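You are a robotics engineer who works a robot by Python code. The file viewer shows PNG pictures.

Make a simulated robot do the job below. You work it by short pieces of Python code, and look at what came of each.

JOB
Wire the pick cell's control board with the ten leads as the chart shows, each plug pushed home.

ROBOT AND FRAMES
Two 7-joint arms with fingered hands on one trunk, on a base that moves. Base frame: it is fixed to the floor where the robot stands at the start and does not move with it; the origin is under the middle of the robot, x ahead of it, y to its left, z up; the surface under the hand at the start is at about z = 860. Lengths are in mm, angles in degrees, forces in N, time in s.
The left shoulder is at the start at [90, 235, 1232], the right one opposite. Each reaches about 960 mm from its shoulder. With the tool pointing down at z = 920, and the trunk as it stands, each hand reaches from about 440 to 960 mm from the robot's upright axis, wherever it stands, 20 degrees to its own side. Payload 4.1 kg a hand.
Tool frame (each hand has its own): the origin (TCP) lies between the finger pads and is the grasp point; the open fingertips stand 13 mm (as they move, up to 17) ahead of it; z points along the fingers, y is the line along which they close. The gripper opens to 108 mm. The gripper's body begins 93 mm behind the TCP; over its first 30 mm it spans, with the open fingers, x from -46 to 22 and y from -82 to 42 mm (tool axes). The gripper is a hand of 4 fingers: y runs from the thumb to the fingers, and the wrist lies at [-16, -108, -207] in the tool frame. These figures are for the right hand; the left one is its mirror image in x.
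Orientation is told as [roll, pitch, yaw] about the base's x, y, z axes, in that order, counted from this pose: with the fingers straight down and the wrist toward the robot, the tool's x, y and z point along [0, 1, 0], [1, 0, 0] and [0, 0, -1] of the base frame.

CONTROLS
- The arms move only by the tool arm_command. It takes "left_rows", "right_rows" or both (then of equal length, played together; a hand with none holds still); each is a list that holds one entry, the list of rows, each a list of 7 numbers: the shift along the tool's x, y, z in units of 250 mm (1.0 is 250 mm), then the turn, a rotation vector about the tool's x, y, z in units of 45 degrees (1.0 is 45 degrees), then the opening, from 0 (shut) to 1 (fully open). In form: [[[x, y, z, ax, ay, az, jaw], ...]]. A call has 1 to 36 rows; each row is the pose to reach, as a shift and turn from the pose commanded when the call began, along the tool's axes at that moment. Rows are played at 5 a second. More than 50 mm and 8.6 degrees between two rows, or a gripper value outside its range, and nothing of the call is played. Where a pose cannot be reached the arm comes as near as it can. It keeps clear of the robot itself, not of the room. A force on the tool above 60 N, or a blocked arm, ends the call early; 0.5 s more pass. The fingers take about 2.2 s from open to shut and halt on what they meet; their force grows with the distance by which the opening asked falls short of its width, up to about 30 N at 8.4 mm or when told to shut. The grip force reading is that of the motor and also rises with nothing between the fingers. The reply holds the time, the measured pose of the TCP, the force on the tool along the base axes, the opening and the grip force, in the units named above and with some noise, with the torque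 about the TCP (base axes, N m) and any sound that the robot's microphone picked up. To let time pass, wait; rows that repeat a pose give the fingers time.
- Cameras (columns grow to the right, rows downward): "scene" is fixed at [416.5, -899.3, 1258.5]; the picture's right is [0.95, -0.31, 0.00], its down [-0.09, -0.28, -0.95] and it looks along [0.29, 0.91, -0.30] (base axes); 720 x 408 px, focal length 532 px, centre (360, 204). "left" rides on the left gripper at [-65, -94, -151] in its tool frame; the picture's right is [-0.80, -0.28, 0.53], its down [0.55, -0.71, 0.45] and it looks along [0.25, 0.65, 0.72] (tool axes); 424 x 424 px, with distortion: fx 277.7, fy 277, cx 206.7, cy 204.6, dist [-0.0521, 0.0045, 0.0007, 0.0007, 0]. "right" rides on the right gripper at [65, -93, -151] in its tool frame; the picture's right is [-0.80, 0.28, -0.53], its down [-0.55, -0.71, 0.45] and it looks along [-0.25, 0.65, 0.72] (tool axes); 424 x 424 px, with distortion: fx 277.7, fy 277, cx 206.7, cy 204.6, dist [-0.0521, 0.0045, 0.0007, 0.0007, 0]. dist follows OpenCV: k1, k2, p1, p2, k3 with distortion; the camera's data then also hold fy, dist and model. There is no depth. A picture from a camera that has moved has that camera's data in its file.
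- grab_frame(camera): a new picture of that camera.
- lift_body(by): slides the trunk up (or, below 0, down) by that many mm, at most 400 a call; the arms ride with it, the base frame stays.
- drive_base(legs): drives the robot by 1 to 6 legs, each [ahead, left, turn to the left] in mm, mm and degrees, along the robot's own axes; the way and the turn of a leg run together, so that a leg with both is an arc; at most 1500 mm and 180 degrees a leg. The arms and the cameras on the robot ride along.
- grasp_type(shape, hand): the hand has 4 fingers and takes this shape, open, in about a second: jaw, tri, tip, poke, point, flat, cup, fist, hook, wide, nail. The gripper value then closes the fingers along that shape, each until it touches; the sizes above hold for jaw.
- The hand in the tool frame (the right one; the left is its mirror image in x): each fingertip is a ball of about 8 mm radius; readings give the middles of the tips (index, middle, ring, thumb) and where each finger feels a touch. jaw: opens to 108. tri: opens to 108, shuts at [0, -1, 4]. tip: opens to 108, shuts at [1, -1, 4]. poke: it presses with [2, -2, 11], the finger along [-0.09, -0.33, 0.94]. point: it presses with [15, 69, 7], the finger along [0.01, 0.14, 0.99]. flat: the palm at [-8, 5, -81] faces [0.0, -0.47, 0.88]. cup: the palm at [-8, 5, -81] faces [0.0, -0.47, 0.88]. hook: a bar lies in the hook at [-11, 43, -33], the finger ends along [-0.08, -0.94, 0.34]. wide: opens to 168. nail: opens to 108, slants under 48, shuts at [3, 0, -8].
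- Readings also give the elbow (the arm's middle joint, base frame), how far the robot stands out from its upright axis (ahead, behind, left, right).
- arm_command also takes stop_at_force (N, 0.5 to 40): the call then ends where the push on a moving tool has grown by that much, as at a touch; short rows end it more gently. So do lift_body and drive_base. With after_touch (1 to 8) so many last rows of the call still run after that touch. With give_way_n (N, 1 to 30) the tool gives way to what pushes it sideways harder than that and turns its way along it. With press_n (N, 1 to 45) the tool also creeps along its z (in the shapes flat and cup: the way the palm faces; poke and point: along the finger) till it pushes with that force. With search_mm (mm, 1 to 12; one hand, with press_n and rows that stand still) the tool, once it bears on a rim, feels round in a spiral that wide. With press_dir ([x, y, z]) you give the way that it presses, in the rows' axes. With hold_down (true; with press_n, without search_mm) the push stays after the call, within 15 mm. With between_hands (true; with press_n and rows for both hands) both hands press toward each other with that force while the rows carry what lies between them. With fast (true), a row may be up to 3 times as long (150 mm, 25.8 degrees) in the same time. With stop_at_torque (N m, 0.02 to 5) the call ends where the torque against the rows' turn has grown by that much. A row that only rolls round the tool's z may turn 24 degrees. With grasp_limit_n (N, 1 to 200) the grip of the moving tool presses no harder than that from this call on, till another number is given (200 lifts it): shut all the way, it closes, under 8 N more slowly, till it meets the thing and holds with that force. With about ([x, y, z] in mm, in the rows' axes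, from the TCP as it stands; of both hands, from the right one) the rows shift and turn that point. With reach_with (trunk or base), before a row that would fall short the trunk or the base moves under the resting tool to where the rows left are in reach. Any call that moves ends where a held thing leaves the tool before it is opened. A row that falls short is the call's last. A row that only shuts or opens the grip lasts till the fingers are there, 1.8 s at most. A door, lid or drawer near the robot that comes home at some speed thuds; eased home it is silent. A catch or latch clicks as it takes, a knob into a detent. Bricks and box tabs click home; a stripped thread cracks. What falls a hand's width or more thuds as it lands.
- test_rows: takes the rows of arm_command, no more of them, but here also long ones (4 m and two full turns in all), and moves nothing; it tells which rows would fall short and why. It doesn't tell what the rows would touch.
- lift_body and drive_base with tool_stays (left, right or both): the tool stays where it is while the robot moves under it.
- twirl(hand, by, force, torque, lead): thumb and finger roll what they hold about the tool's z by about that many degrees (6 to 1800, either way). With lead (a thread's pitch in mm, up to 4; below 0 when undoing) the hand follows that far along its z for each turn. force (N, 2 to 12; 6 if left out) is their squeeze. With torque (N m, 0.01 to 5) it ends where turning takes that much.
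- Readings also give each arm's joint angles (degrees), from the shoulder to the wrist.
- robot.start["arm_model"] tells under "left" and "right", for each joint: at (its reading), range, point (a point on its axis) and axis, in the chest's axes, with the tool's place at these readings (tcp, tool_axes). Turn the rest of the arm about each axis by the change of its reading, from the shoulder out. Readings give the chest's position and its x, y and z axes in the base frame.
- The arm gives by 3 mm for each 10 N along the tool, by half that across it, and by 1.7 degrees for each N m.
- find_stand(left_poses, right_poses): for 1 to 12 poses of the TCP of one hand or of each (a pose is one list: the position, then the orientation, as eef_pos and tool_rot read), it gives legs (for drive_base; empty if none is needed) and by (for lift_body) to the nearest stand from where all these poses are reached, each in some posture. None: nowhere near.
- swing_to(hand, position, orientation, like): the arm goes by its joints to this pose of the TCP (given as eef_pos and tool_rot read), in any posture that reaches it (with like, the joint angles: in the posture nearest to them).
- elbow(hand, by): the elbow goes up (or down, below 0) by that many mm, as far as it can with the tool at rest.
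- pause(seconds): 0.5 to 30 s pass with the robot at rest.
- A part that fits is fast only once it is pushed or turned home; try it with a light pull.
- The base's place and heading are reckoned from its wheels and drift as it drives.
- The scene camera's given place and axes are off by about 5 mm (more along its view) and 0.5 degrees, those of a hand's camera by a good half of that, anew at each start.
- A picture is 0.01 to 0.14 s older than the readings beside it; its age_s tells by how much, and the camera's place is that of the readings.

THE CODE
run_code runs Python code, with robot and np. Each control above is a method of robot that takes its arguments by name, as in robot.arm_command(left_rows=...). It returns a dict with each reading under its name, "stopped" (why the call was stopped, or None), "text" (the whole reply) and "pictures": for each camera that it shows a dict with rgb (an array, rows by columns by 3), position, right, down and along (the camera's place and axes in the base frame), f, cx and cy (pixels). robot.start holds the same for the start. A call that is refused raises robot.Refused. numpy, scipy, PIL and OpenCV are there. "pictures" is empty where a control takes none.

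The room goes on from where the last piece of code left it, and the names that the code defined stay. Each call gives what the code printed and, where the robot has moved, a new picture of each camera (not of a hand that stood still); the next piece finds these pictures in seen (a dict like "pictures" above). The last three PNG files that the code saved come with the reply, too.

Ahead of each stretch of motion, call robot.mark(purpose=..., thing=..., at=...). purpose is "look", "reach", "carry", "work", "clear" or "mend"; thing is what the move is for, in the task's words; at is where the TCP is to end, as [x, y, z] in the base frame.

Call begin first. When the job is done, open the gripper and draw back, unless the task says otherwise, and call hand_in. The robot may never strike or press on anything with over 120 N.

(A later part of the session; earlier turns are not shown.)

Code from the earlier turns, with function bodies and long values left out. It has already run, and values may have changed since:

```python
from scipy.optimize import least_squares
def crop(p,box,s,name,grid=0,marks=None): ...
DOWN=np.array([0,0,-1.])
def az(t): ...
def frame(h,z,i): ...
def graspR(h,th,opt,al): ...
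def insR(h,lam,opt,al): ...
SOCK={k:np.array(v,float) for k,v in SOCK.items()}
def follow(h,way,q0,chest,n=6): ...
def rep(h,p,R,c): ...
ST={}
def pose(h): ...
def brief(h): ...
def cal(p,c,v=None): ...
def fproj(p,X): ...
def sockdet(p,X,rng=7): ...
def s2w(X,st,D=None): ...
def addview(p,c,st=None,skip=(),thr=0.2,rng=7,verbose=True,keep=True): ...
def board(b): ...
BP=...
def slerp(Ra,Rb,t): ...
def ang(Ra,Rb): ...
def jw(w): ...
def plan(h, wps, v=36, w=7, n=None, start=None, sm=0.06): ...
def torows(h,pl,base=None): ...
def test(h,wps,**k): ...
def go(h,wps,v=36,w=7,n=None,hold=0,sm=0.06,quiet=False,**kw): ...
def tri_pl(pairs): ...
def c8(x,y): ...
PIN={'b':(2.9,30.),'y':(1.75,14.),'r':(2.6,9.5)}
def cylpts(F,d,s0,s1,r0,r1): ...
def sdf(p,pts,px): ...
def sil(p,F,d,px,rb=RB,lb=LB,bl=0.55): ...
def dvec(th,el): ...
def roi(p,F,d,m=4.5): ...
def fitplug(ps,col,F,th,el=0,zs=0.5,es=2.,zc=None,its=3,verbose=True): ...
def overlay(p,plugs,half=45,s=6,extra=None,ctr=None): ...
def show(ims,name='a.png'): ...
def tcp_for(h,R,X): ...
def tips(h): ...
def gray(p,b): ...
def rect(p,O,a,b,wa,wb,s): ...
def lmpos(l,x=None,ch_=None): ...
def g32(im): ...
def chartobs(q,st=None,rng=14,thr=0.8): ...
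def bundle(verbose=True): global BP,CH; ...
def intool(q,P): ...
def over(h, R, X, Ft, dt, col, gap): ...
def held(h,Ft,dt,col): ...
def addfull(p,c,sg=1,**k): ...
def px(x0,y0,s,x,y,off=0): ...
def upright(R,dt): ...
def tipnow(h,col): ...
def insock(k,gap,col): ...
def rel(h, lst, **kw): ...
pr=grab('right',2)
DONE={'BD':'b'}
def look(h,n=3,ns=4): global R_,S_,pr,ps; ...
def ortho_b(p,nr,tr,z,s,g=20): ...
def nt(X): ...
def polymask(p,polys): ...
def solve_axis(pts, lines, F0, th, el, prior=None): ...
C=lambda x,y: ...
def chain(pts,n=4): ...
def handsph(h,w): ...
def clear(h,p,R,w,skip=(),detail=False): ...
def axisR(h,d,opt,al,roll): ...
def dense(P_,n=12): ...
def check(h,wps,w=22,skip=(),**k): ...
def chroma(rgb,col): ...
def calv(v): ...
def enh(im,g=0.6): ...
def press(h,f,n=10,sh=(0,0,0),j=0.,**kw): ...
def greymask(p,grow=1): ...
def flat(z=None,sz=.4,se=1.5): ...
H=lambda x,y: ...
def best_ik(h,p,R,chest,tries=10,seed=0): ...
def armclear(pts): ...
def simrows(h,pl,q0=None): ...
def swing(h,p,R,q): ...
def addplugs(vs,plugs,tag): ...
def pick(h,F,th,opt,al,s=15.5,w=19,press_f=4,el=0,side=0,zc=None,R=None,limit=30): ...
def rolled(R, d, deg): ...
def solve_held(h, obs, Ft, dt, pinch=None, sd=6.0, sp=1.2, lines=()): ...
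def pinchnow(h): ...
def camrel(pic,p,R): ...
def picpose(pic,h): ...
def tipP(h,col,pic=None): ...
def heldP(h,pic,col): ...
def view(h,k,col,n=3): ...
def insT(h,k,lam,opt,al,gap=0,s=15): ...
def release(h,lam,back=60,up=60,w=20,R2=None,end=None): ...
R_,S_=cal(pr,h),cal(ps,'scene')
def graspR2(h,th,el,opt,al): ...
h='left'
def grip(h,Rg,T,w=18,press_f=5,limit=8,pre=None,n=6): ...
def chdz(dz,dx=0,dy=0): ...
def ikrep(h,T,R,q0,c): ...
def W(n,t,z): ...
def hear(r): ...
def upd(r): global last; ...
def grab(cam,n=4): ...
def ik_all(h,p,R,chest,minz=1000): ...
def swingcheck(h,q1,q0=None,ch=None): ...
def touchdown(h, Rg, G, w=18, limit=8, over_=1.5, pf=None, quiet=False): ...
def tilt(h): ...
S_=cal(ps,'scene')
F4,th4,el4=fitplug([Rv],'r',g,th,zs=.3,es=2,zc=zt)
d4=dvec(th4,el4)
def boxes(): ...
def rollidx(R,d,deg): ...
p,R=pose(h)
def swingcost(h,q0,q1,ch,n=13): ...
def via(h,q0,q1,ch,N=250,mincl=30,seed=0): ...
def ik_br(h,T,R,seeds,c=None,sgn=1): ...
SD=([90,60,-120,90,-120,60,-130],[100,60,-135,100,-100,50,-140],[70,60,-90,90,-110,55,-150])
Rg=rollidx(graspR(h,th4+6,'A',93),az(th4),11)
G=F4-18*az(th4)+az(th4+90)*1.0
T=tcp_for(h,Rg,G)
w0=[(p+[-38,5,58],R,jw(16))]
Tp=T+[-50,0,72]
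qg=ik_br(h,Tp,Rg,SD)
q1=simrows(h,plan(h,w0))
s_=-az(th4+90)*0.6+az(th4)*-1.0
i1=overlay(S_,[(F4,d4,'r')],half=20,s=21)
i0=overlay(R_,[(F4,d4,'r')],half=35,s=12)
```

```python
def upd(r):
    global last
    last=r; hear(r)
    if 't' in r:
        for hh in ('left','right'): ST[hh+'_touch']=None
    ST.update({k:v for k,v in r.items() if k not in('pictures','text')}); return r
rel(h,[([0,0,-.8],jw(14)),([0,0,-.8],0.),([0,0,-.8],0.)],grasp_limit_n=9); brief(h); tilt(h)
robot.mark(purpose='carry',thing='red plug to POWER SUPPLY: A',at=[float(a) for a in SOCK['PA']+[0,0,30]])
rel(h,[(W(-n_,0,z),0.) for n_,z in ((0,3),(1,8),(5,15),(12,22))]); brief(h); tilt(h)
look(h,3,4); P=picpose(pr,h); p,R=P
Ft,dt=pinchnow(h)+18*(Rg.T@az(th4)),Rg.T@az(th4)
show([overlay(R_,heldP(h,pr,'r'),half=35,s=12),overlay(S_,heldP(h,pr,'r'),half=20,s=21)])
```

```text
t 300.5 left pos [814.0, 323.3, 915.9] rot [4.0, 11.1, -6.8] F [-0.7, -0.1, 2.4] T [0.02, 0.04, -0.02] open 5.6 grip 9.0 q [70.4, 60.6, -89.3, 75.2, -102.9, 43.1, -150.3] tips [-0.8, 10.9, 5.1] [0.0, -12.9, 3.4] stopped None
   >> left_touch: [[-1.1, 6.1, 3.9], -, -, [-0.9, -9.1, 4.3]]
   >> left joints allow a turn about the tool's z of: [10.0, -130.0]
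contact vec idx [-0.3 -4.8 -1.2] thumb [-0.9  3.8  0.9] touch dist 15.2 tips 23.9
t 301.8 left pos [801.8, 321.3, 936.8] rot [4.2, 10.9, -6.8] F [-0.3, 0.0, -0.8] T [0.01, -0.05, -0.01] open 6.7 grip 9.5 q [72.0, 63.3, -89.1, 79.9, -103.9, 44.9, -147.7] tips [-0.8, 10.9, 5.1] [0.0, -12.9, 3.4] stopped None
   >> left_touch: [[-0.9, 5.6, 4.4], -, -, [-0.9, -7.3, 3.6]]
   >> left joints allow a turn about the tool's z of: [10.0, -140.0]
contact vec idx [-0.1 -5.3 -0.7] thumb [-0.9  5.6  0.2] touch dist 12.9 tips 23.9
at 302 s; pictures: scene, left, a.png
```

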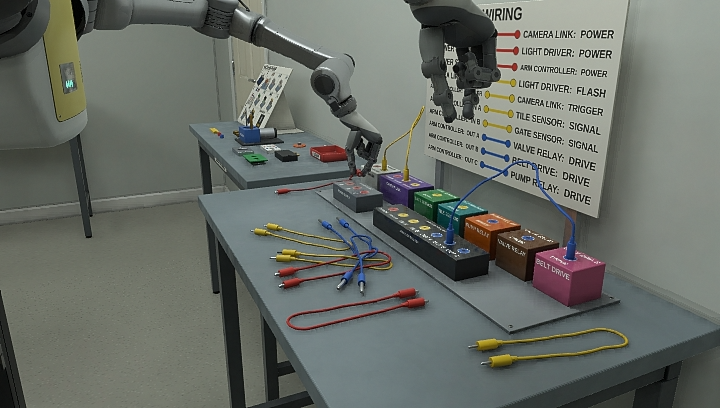

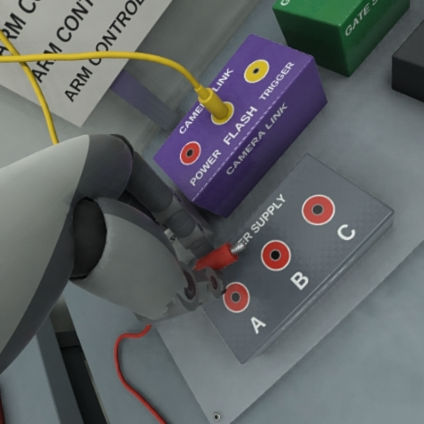

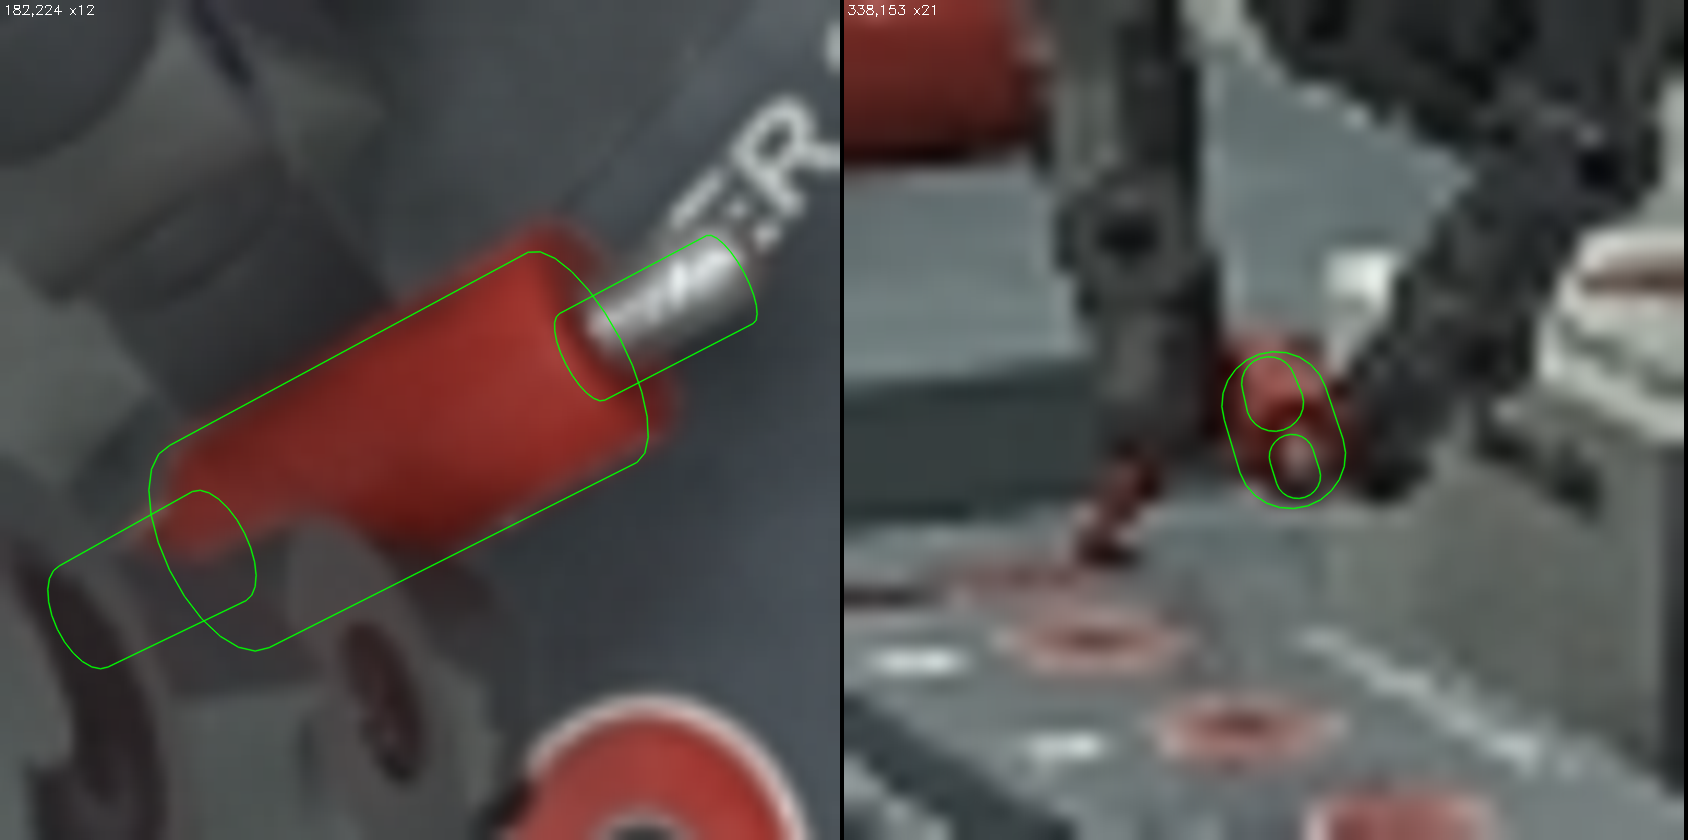

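```python
Ft=Ft+dt*1.5; pc=pinchnow(h)
Ri=insR(h,BP[0]+270,'A',52); print('dir',Ri@dt*100)
at=lambda X,R_: np.array(X)-R_@pc
p,R=pose(h)
wps=[(at(W(825,250,950),slerp(R,Ri,.5)),slerp(R,Ri,.5),0),(at(W(815,283,942),Ri),Ri,0),(at(W(815,281,924),Ri),Ri,0)]
wps2=[(at(W(815,268,926),Ri),Ri,0),(at(W(815,253,929),Ri),Ri,0)]
check(h,wps+wps2,v=25); simrows(h,plan(h,wps+wps2,v=25))
for a,b,c in plan(h,wps,v=25): print(nt(a+b@(Ft+dt*9.5)).round(),end=' ')
```

```text
dir [ -1.7 -66.1 -75.1]
min clear (14.9, 'psu', [-1.0, -12.0, 2.0])
11 rows: every row is in reach
left fingertips at the last pose, as now bent (base frame): [[787.0, 362.0, 929.0], [779.0, 313.0, 979.0], [776.0, 317.0, 998.0], [763.0, 358.0, 931.0]]
sim: q [80, 45, -104, 87, -143, 89, -115] worst 0 minmarg 20 arm 52 maxstep 8 elbow [ 563.  399. 1301.]
[825. 187. 933.] [823. 195. 934.] [821. 206. 936.] [819. 217. 937.] [817. 228. 936.] [816. 239. 931.] [814. 250. 926.] [813. 260. 920.] [812. 262. 908.] [812. 262. 902.]
at 302 s; pictures: scene
```

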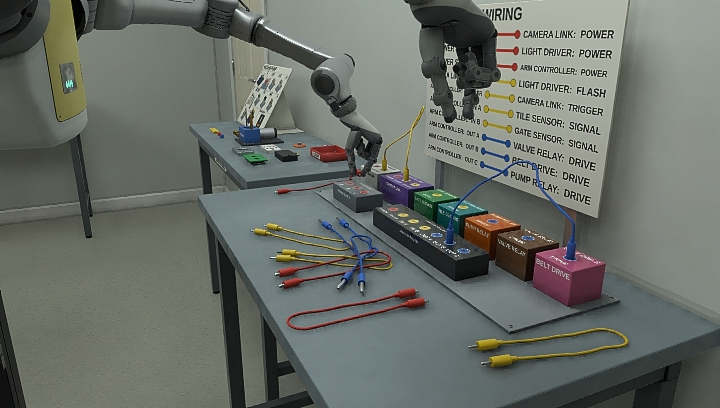

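```python
go(h,wps,v=25,quiet=True); tilt(h)
go(h,wps2,v=7,stop_at_force=4); tilt(h)
look(h,3,4); p,R=picpose(pr,h)
dt=R.T@DOWN; Ft=pinchnow(h)+19.5*dt
show([overlay(R_,heldP(h,pr,'r'),half=35,s=12,extra=[W(n_,250.5,906.6) for n_ in (800,815,830)]),overlay(S_,heldP(h,pr,'r'),half=20,s=21)])
```

```text
contact vec idx [-0.2 -4.5 -1.5] thumb [-1.   5.8 -0.9] touch dist 13.1 tips 23.4
t 307.1 left pos [775.9, 356.8, 930.3] rot [52.2, -0.1, 7.6] F [0.0, 2.0, 0.7] T [0.02, -0.05, 0.0] open 6.2 grip 4.4 q [80.9, 45.1, -105.7, 88.4, -142.5, 89.4, -114.0] tips [-0.8, 10.9, 5.1] [-1.0, -12.1, 3.4] stopped None
   >> left_touch: [[-1.1, 6.1, 4.3], -, -, [-1.3, -6.5, 2.7]]
   >> left joints allow a turn about the tool's z of: [50.0, -110.0]
   err [ 0.5  0.4 -1.9] ang 0.2
contact vec idx [-0.3 -4.8 -0.8] thumb [-0.3  5.6 -0.7] touch dist 12.7 tips 23.1
at 307 s; pictures: scene, left, a.png
```

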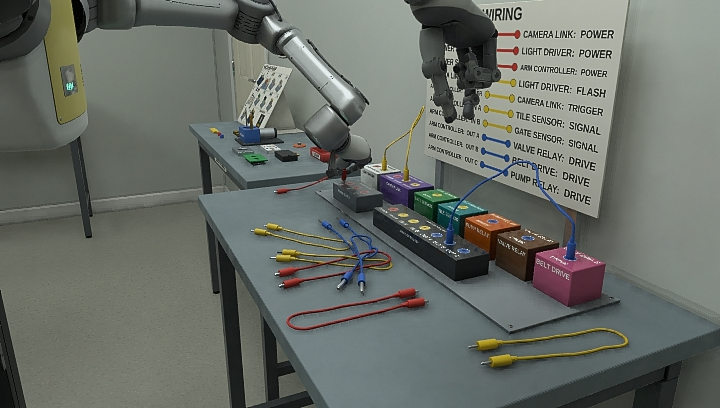

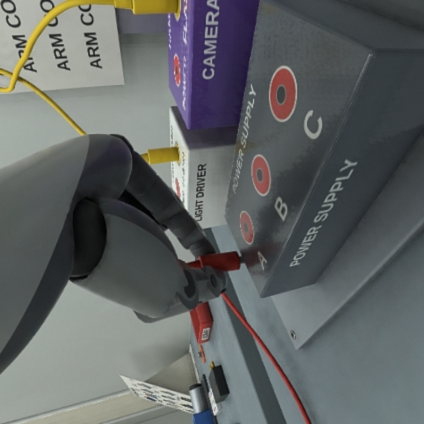

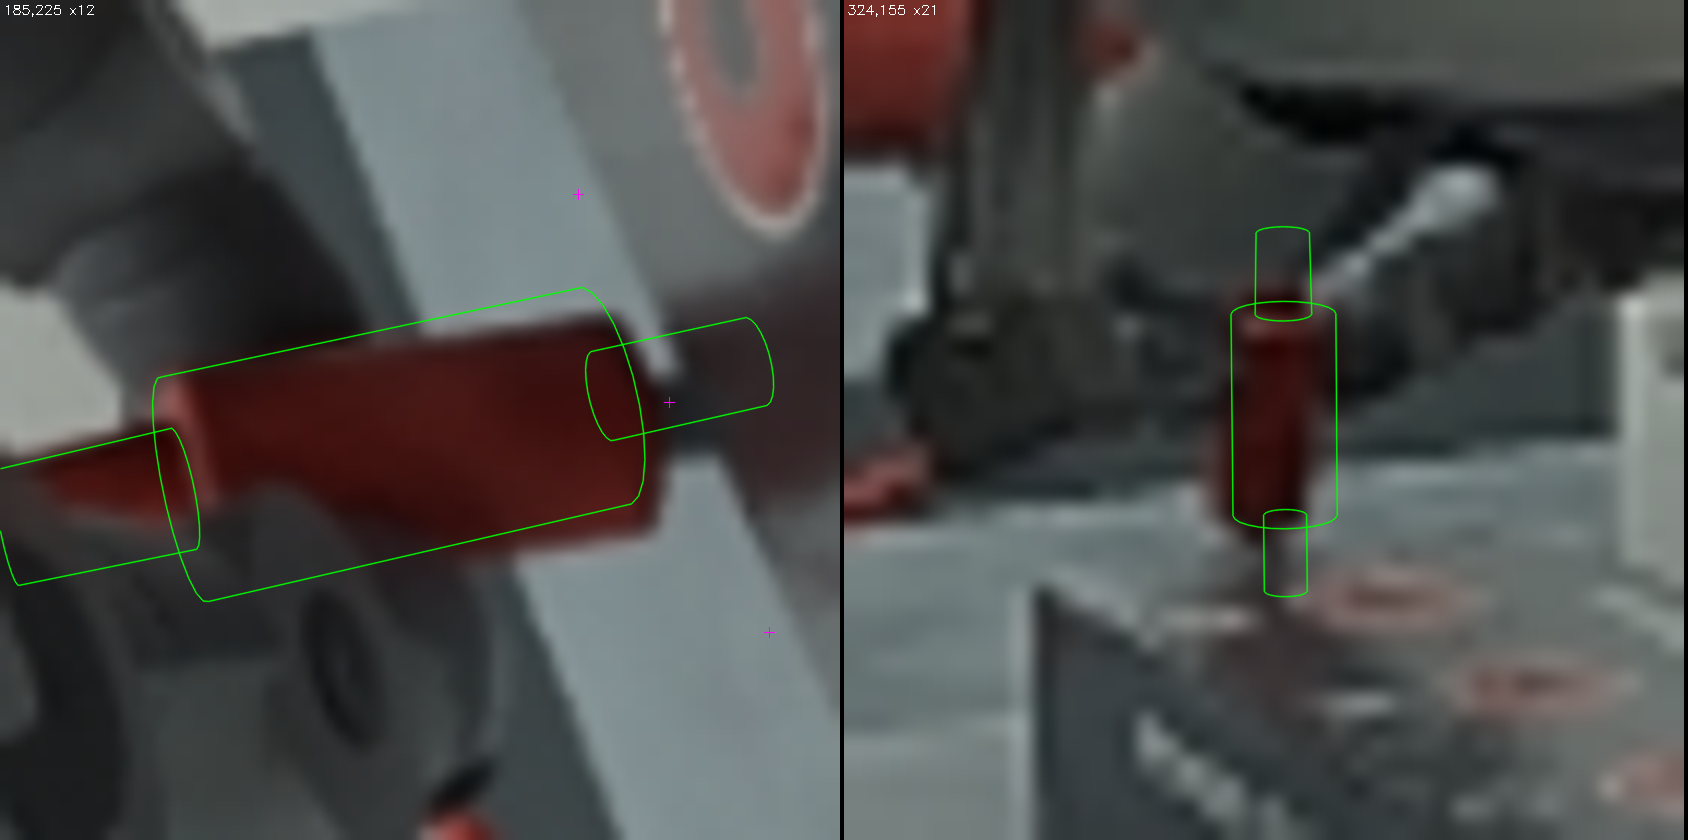

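```python
P=picpose(pr,h); p,R=P
Ft,dt=solve_held(h,[(R_,P,-25,px(185,225,12,190,478),.6),(R_,P,0,px(185,225,12,632,423),.6),(S_,P,-25,px(324,155,21,1280,315,844),.7),(S_,P,0,px(324,155,21,1257,520,844),.6)],Ft,dt,pinch=pinchnow(h),sp=.8)
print('dir',100*R@dt)
Ri=upright(pose(h)[1],dt); Th=over(h,Ri,SOCK['PA'],Ft,dt,'r',7); p,R=pose(h)
wps=[(p+[0,0,15],R,0),(Th+[0,6,3],Ri,0),(Th,Ri,0)]; check(h,wps,v=16)
go(h,wps,v=16,hold=1); tilt(h)
def view2(h,k,col):
    look(h,3,4); X=tipP(h,col,pr); print('tip-sock',X-SOCK[k])
    show([enh(overlay(R_,heldP(h,pr,col),half=35,s=12,extra=[SOCK[k]],ctr=X+[0,0,12])),enh(overlay(S_,heldP(h,pr,col),half=15,s=28,extra=[SOCK[k]],ctr=X+[0,0,10]))])
view2(h,'PA','r')
```

```text
F [-17.3  -2.6  15.5] d [-79.6 -11.4  59.5] dang [1.2 6.7] sd [0.7 0.8 1.3 3.7 2.4] res [ 0.5  0.1 -0.6  0.1  0.4  0.3  0.8  0.2  0.2  1.1 -0.1 -0.4 -0.   0.1 -0.1  0.1]
dir [-11.2  -3.6 -99.3]
min clear (16.9, 'psu', [-1.0, -12.0, 2.0])
5 rows: every row is in reach
left fingertips at the last pose, as now bent (base frame): [[792.0, 330.0, 945.0], [779.0, 279.0, 992.0], [775.0, 283.0, 1011.0], [770.0, 325.0, 943.0]]
t 308.7 left pos [780.5, 324.3, 948.2] rot [53.5, -6.5, 7.8] F [-0.3, -0.5, 0.3] T [0.0, 0.01, -0.01] open 4.1 grip 3.8 q [83.2, 40.1, -108.1, 88.6, -143.8, 94.7, -107.0] tips [-0.8, 10.9, 5.1] [0.0, -12.0, 4.3] stopped None
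   >> left_touch: [[-1.3, 6.0, 3.0], -, -, [-0.9, -5.5, 2.7]]
   >> left joints allow a turn about the tool's z of: [50.0, -100.0]
   err [-0.6 -1.9  1.8] ang 0.4
contact vec idx [-0.5 -4.9 -2.1] thumb [-0.9  6.5 -1.6] touch dist 11.5 tips 22.9
tip-sock [ 0.3 -1.  10.4]
at 310 s; pictures: scene, left, a.png
```

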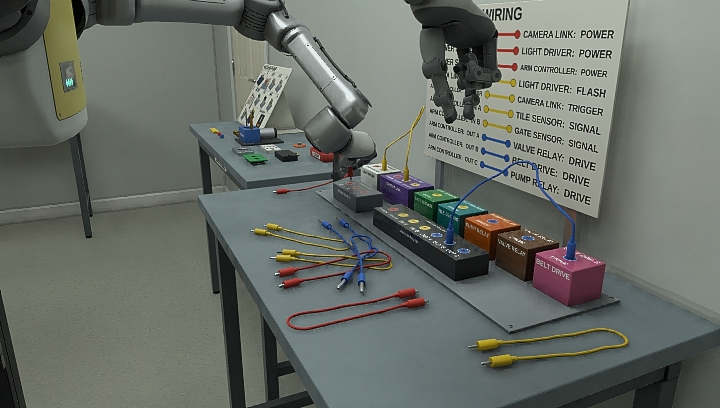

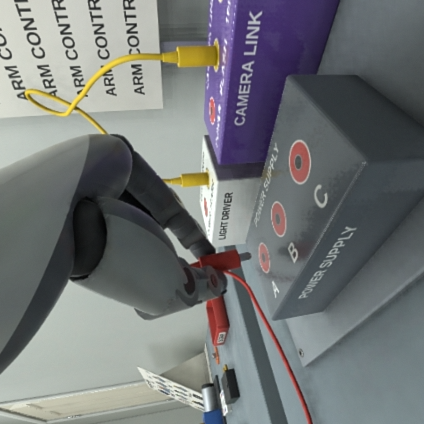

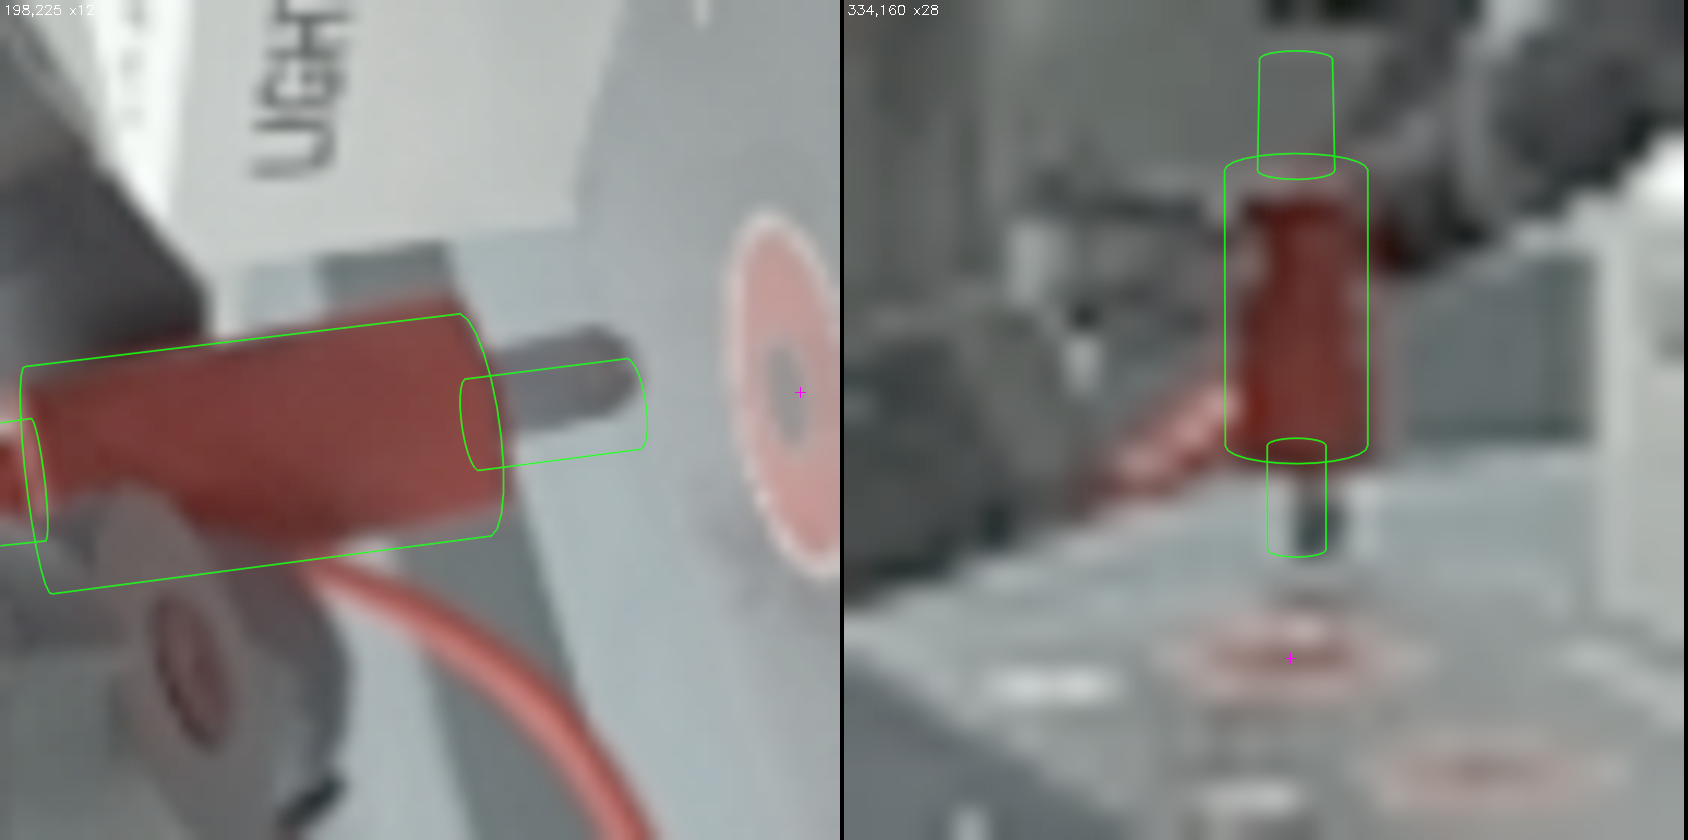

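```python
CMP_=pr
def align(h,k,col,hp,sp_,hs=None,ss=None,pinch=None,sd=5.,hl=()):
    # hp/sp_: lists of (s,uv,sigma) picks in hand / scene picture; hs/ss: socket pixel there
    global Ft,dt
    p,R=picpose(pr,h); a=np.cross(dt,[0,1,0]); a/=np.linalg.norm(a); b=np.cross(dt,a); off=0 if ss is None else ss-fproj(S_,SOCK[k])[0]
    pin=pinchnow(h) if pinch is None else pinch
    def un(x):
        d=dt+a*np.radians(x[3])+b*np.radians(x[4]); return x[:3],d/np.linalg.norm(d),x[5:8]
    def res(x):
        F,d,de=un(x); o=[(fproj(R_,p+R@(F+d*s))[0]-uv)/sg for s,uv,sg in hp]+[(fproj(S_,p+de+R@(F+d*s))[0]+off-uv)/sg for s,uv,sg in sp_]
        for uv,sg in hl:
            A,B=fproj(R_,np.array([p+R@(F-26*d),p+R@F])); u=(B-A)/np.linalg.norm(B-A); o.append([(u[0]*(uv-A)[1]-u[1]*(uv-A)[0])/sg])
        for X,uv in ([] if hs is None else hs if isinstance(hs,list) else [(SOCK[k],hs)]): o.append((fproj(R_,X-de)[0]-uv)/.4)
        o+=[x[3:5]/sd,(F-Ft)/5,de/1.5,np.cross(pin-F,d)/.9]
        return np.concatenate(o)
    s=least_squares(res,np.r_[Ft,0,0,0,0,0]); Ft,dt,de=un(s.x); cov=np.linalg.inv(s.jac.T@s.jac)
    f=lambda x:(lambda F,d,de:p+de+R@(F+d*PIN[col][1]))(*un(x)); J=np.array([(f(s.x+1e-3*v)-f(s.x))/1e-3 for v in np.eye(8)]).T
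    e=SOCK[k]-f(s.x); print('e',e,'sd',np.sqrt(np.diag(J@cov@J.T)),'dir',100*R@dt,'delta',de,'maxres %.1f'%np.abs(s.fun).max()); return e
H=lambda x,y:px(198,225,12,x,y); Sx=lambda x,y:px(334,160,28,x,y,844)
e=align(h,'PA','r',[(9.5,H(637,366),.5),(0,H(487,402),.5),(-25,H(32,492),.8)],[(9.5,Sx(1320,552),.4),(0,Sx(1316,460),.5),(-25,Sx(1300,190),.8)],hs=H(787,395),ss=Sx(1292,660))
```

```text
e [-1.9  3.9 -9.5] sd [0.9 2.  0.7] dir [  4.4  -6.1 -99.7] delta [-0.  -0.3 -0.6] maxres 1.5
at 310 s; pictures: none, as the robot has not moved
```

```python
robot.mark(purpose='work',thing='red plug into POWER SUPPLY: A',at=[float(a) for a in pose(h)[0]+e-[0,0,9.5]])
s_=np.array([-2.2,3.2,0])
r=rel(h,[(s_*.8+[0,0,-3],0.),(s_+[0,0,-7],0.),(s_+[0,0,-11],0.),(s_+[0,0,-15],0.),(s_+[0,0,-18],0.)],stop_at_force=3); brief(h); tilt(h)
view2(h,'PA','r')
```

```text
t 311.7 left pos [780.1, 328.1, 937.0] rot [53.4, -6.4, 7.8] F [1.5, 0.3, -1.0] T [-0.06, 0.03, 0.02] open 4.7 grip 5.8 q [82.1, 39.7, -108.6, 87.8, -144.5, 94.1, -106.2] tips [-0.8, 10.9, 5.1] [-0.1, -11.3, 3.0] stopped stopped in row 5 (left hand): the force on the tool changed by as much as was asked; the commanded pose now lies on the row's line, as far along as the tool got
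   >> left_touch: [[-1.9, 6.1, 3.9], -, -, [-1.1, -5.8, 3.3]]
   >> left joints allow a turn about the tool's z of: [60.0, -110.0]
   >> stopped in row 5 (left hand): the force on the tool changed by as much as was asked; the commanded pose now lies on the row's line, as far along as the tool got
contact vec idx [-1.1 -4.8 -1.2] thumb [-1.   5.5  0.3] touch dist 11.9 tips 22.3
tip-sock [-1.   0.7 -2.7]
at 312 s; pictures: scene, left, a.png
```

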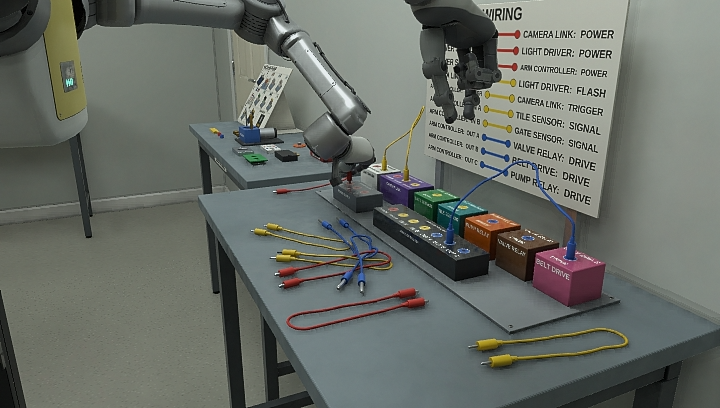

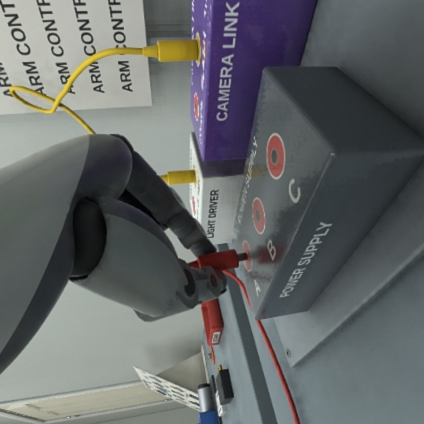

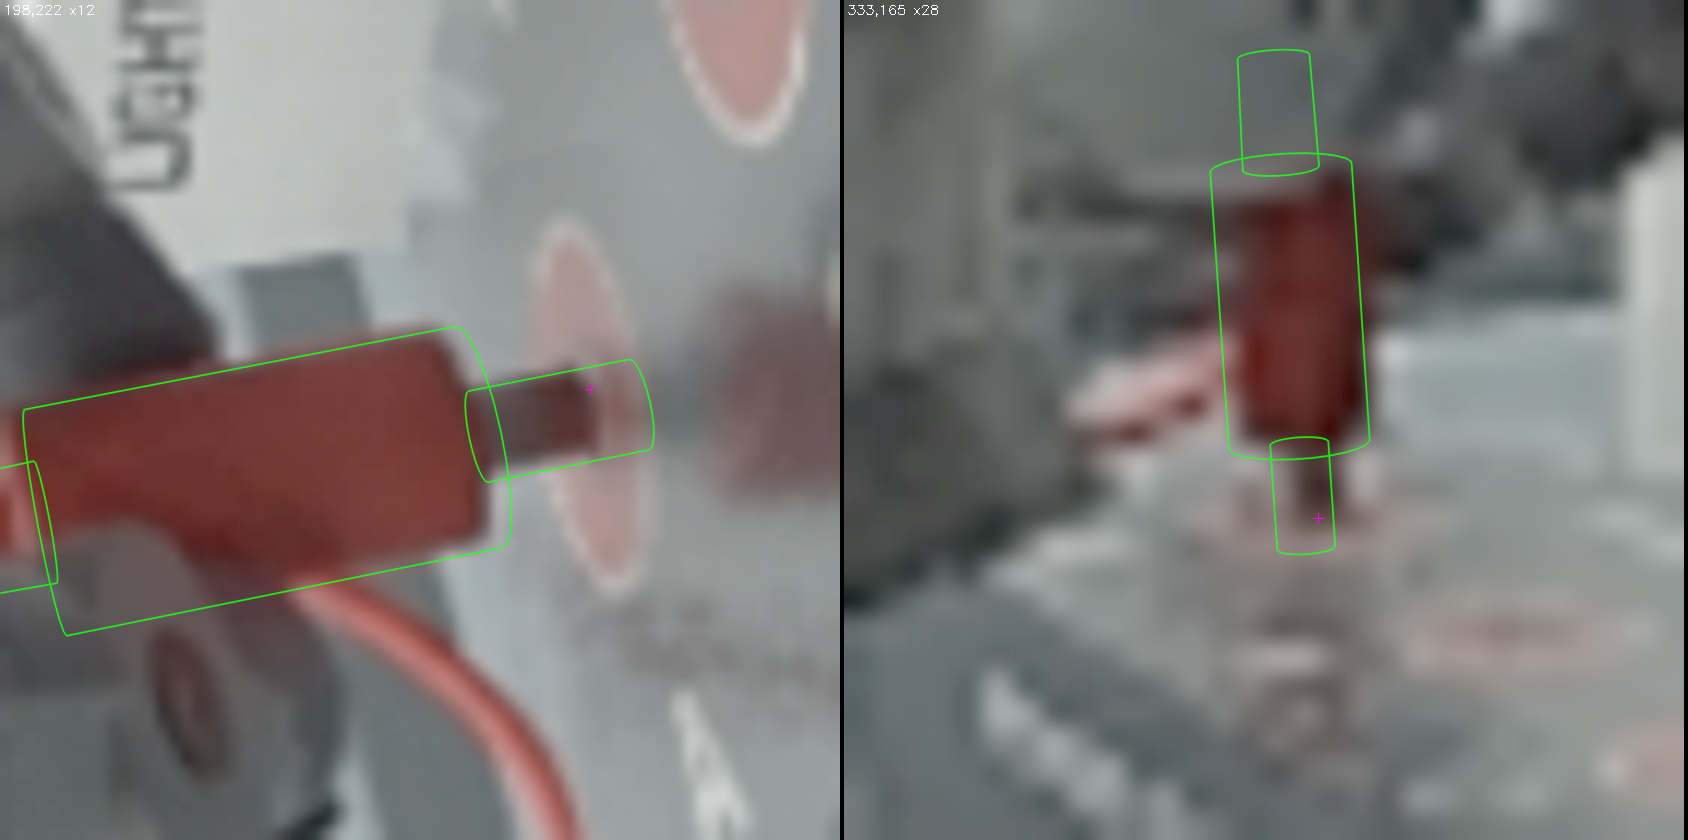

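```python
r=press(h,14,n=6,grasp_limit_n=26,sh=(0.8,0.3,0)); tilt(h)
view2(h,'PA','r')
```

```text
t 313.4 left pos [780.0, 327.4, 930.3] rot [53.6, -6.5, 7.8] F [-3.0, 1.7, 12.0] T [0.07, 0.05, 0.01] open 4.4 grip 25.9 q [81.5, 39.0, -108.7, 86.5, -144.8, 93.6, -106.3] tips [-1.4, 9.8, 4.2] [-1.4, -10.3, 2.6] stopped None
   >> left_touch: [[-1.9, 6.0, 3.3], -, -, [-1.6, -6.1, 2.4]]
   >> left joints allow a turn about the tool's z of: [60.0, -100.0]
moved [-0.1 -0.7 -6.7]
contact vec idx [-0.5 -3.8 -0.9] thumb [-0.2  4.2 -0.2] touch dist 12.1 tips 20.2
tip-sock [ 0.  -0.3 -7.7]
at 313 s; pictures: scene, left, a.png
```

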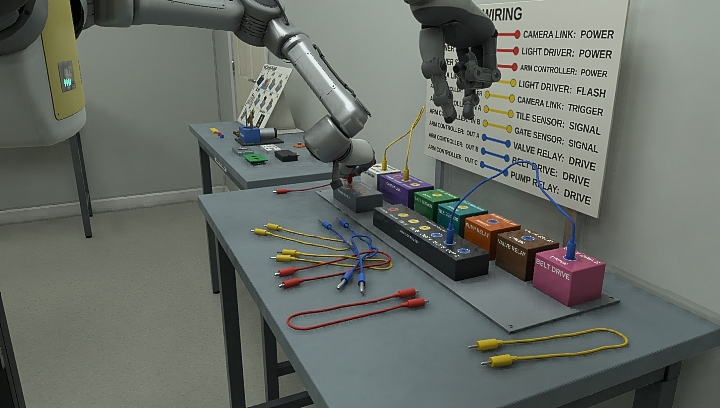

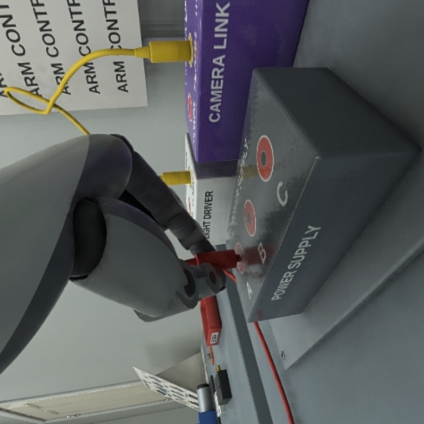

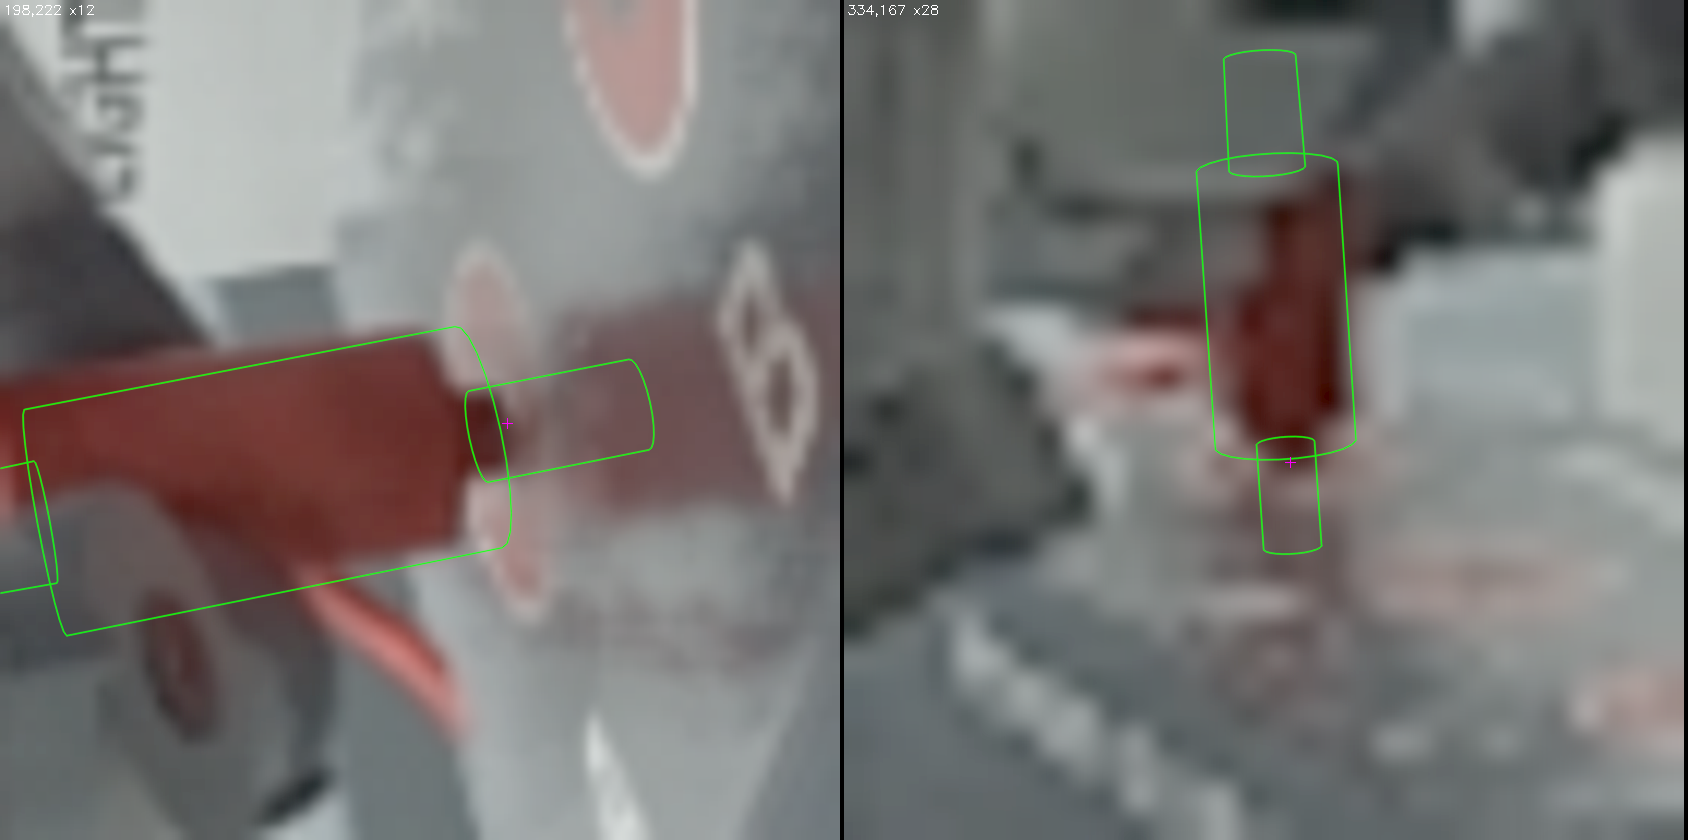

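```python
r=press(h,17,n=6,grasp_limit_n=30,sh=(-1.8,0.8,0)); tilt(h)
view2(h,'PA','r')
```

```text
!! heard: snap
t 315.1 left pos [777.9, 336.4, 922.6] rot [53.4, -6.8, 8.0] F [-0.5, 14.9, 12.7] T [-0.11, -0.02, 0.03] open 4.9 grip 29.7 q [80.8, 39.3, -109.2, 86.5, -145.5, 93.2, -105.5] tips [-2.1, 4.1, 2.8] [-2.0, -3.1, -0.3] stopped None
   >> left_touch: [[-3.9, 4.5, -5.6], -, -, [-4.6, -2.3, -5.0]]
   >> left joints allow a turn about the tool's z of: [60.0, -100.0]
   >> heard: snap
moved [-2.1  9.  -7.7]
contact vec idx [-1.8  0.4 -8.4] thumb [-2.6  0.8 -4.7] touch dist 6.9 tips 7.8
tip-sock [ -1.8   9.4 -15.4]
at 316 s; pictures: scene, left, a.png
```

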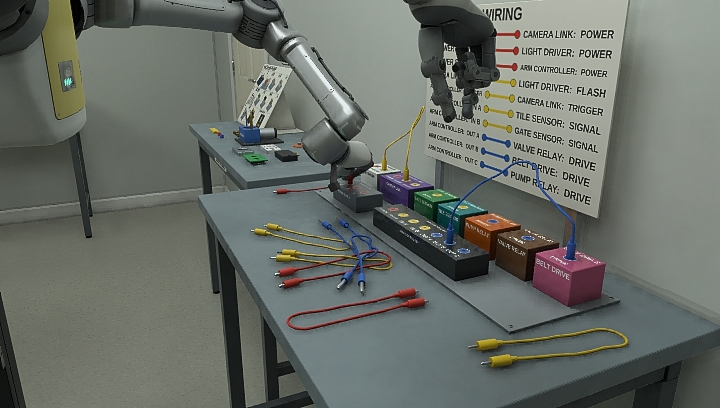

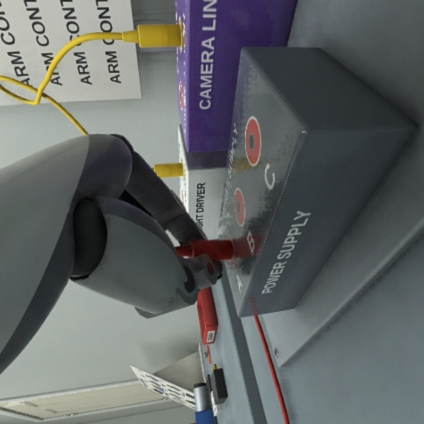

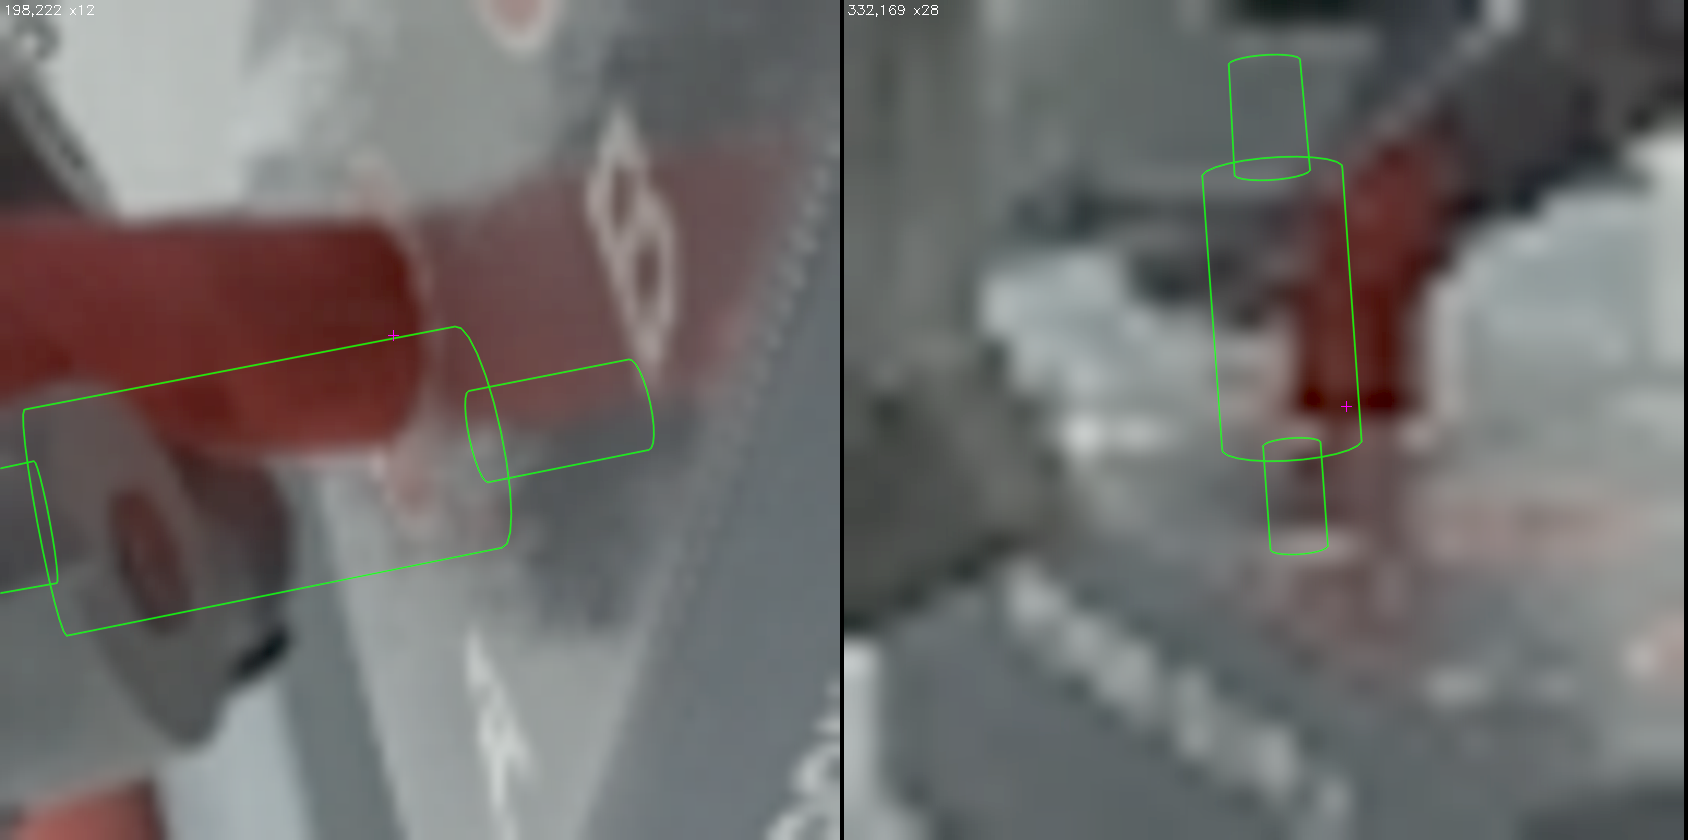

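```python
DONE['PA']='r'
robot.mark(purpose='clear',thing='red plug in POWER SUPPLY: A',at=[770,295,960])
r=rel(h,[([0,3,5],jw(12)),([0,3,9],jw(19)),([-1,-3,14],jw(20)),([-4,-16,26],jw(20)),([-6,-28,38],jw(20)),([-6,-30,40],jw(20))]); brief(h)
look(h,4,6)
show([enh(overlay(R_,insock('PA',0,'r'),half=30,s=14,extra=[SOCK['PA']])),enh(crop(S_,(255,140,375,210),9,'c.png',grid=10))])
V=cal(CMP_,'left')
show([enh(overlay(V,insock('CF',0,'y'),half=34,s=12,extra=[SOCK['CF']])),enh(overlay(V,insock('LF',0,'y'),half=22,s=19,extra=[SOCK['LF']]))],'b.png')
```

```text
t 317.2 left pos [772.6, 297.6, 960.7] rot [53.2, -6.4, 7.5] F [-0.4, 0.1, -0.6] T [0.01, 0.03, 0.0] open 18.4 grip 0.0 q [86.3, 37.4, -110.5, 90.0, -140.0, 96.0, -104.2] tips [-0.7, 17.8, 5.4] [1.3, -17.8, 3.1] stopped None
   >> left joints allow a turn about the tool's z of: [60.0, -100.0]
at 317 s; pictures: scene, left, c.png, a.png, b.png
```

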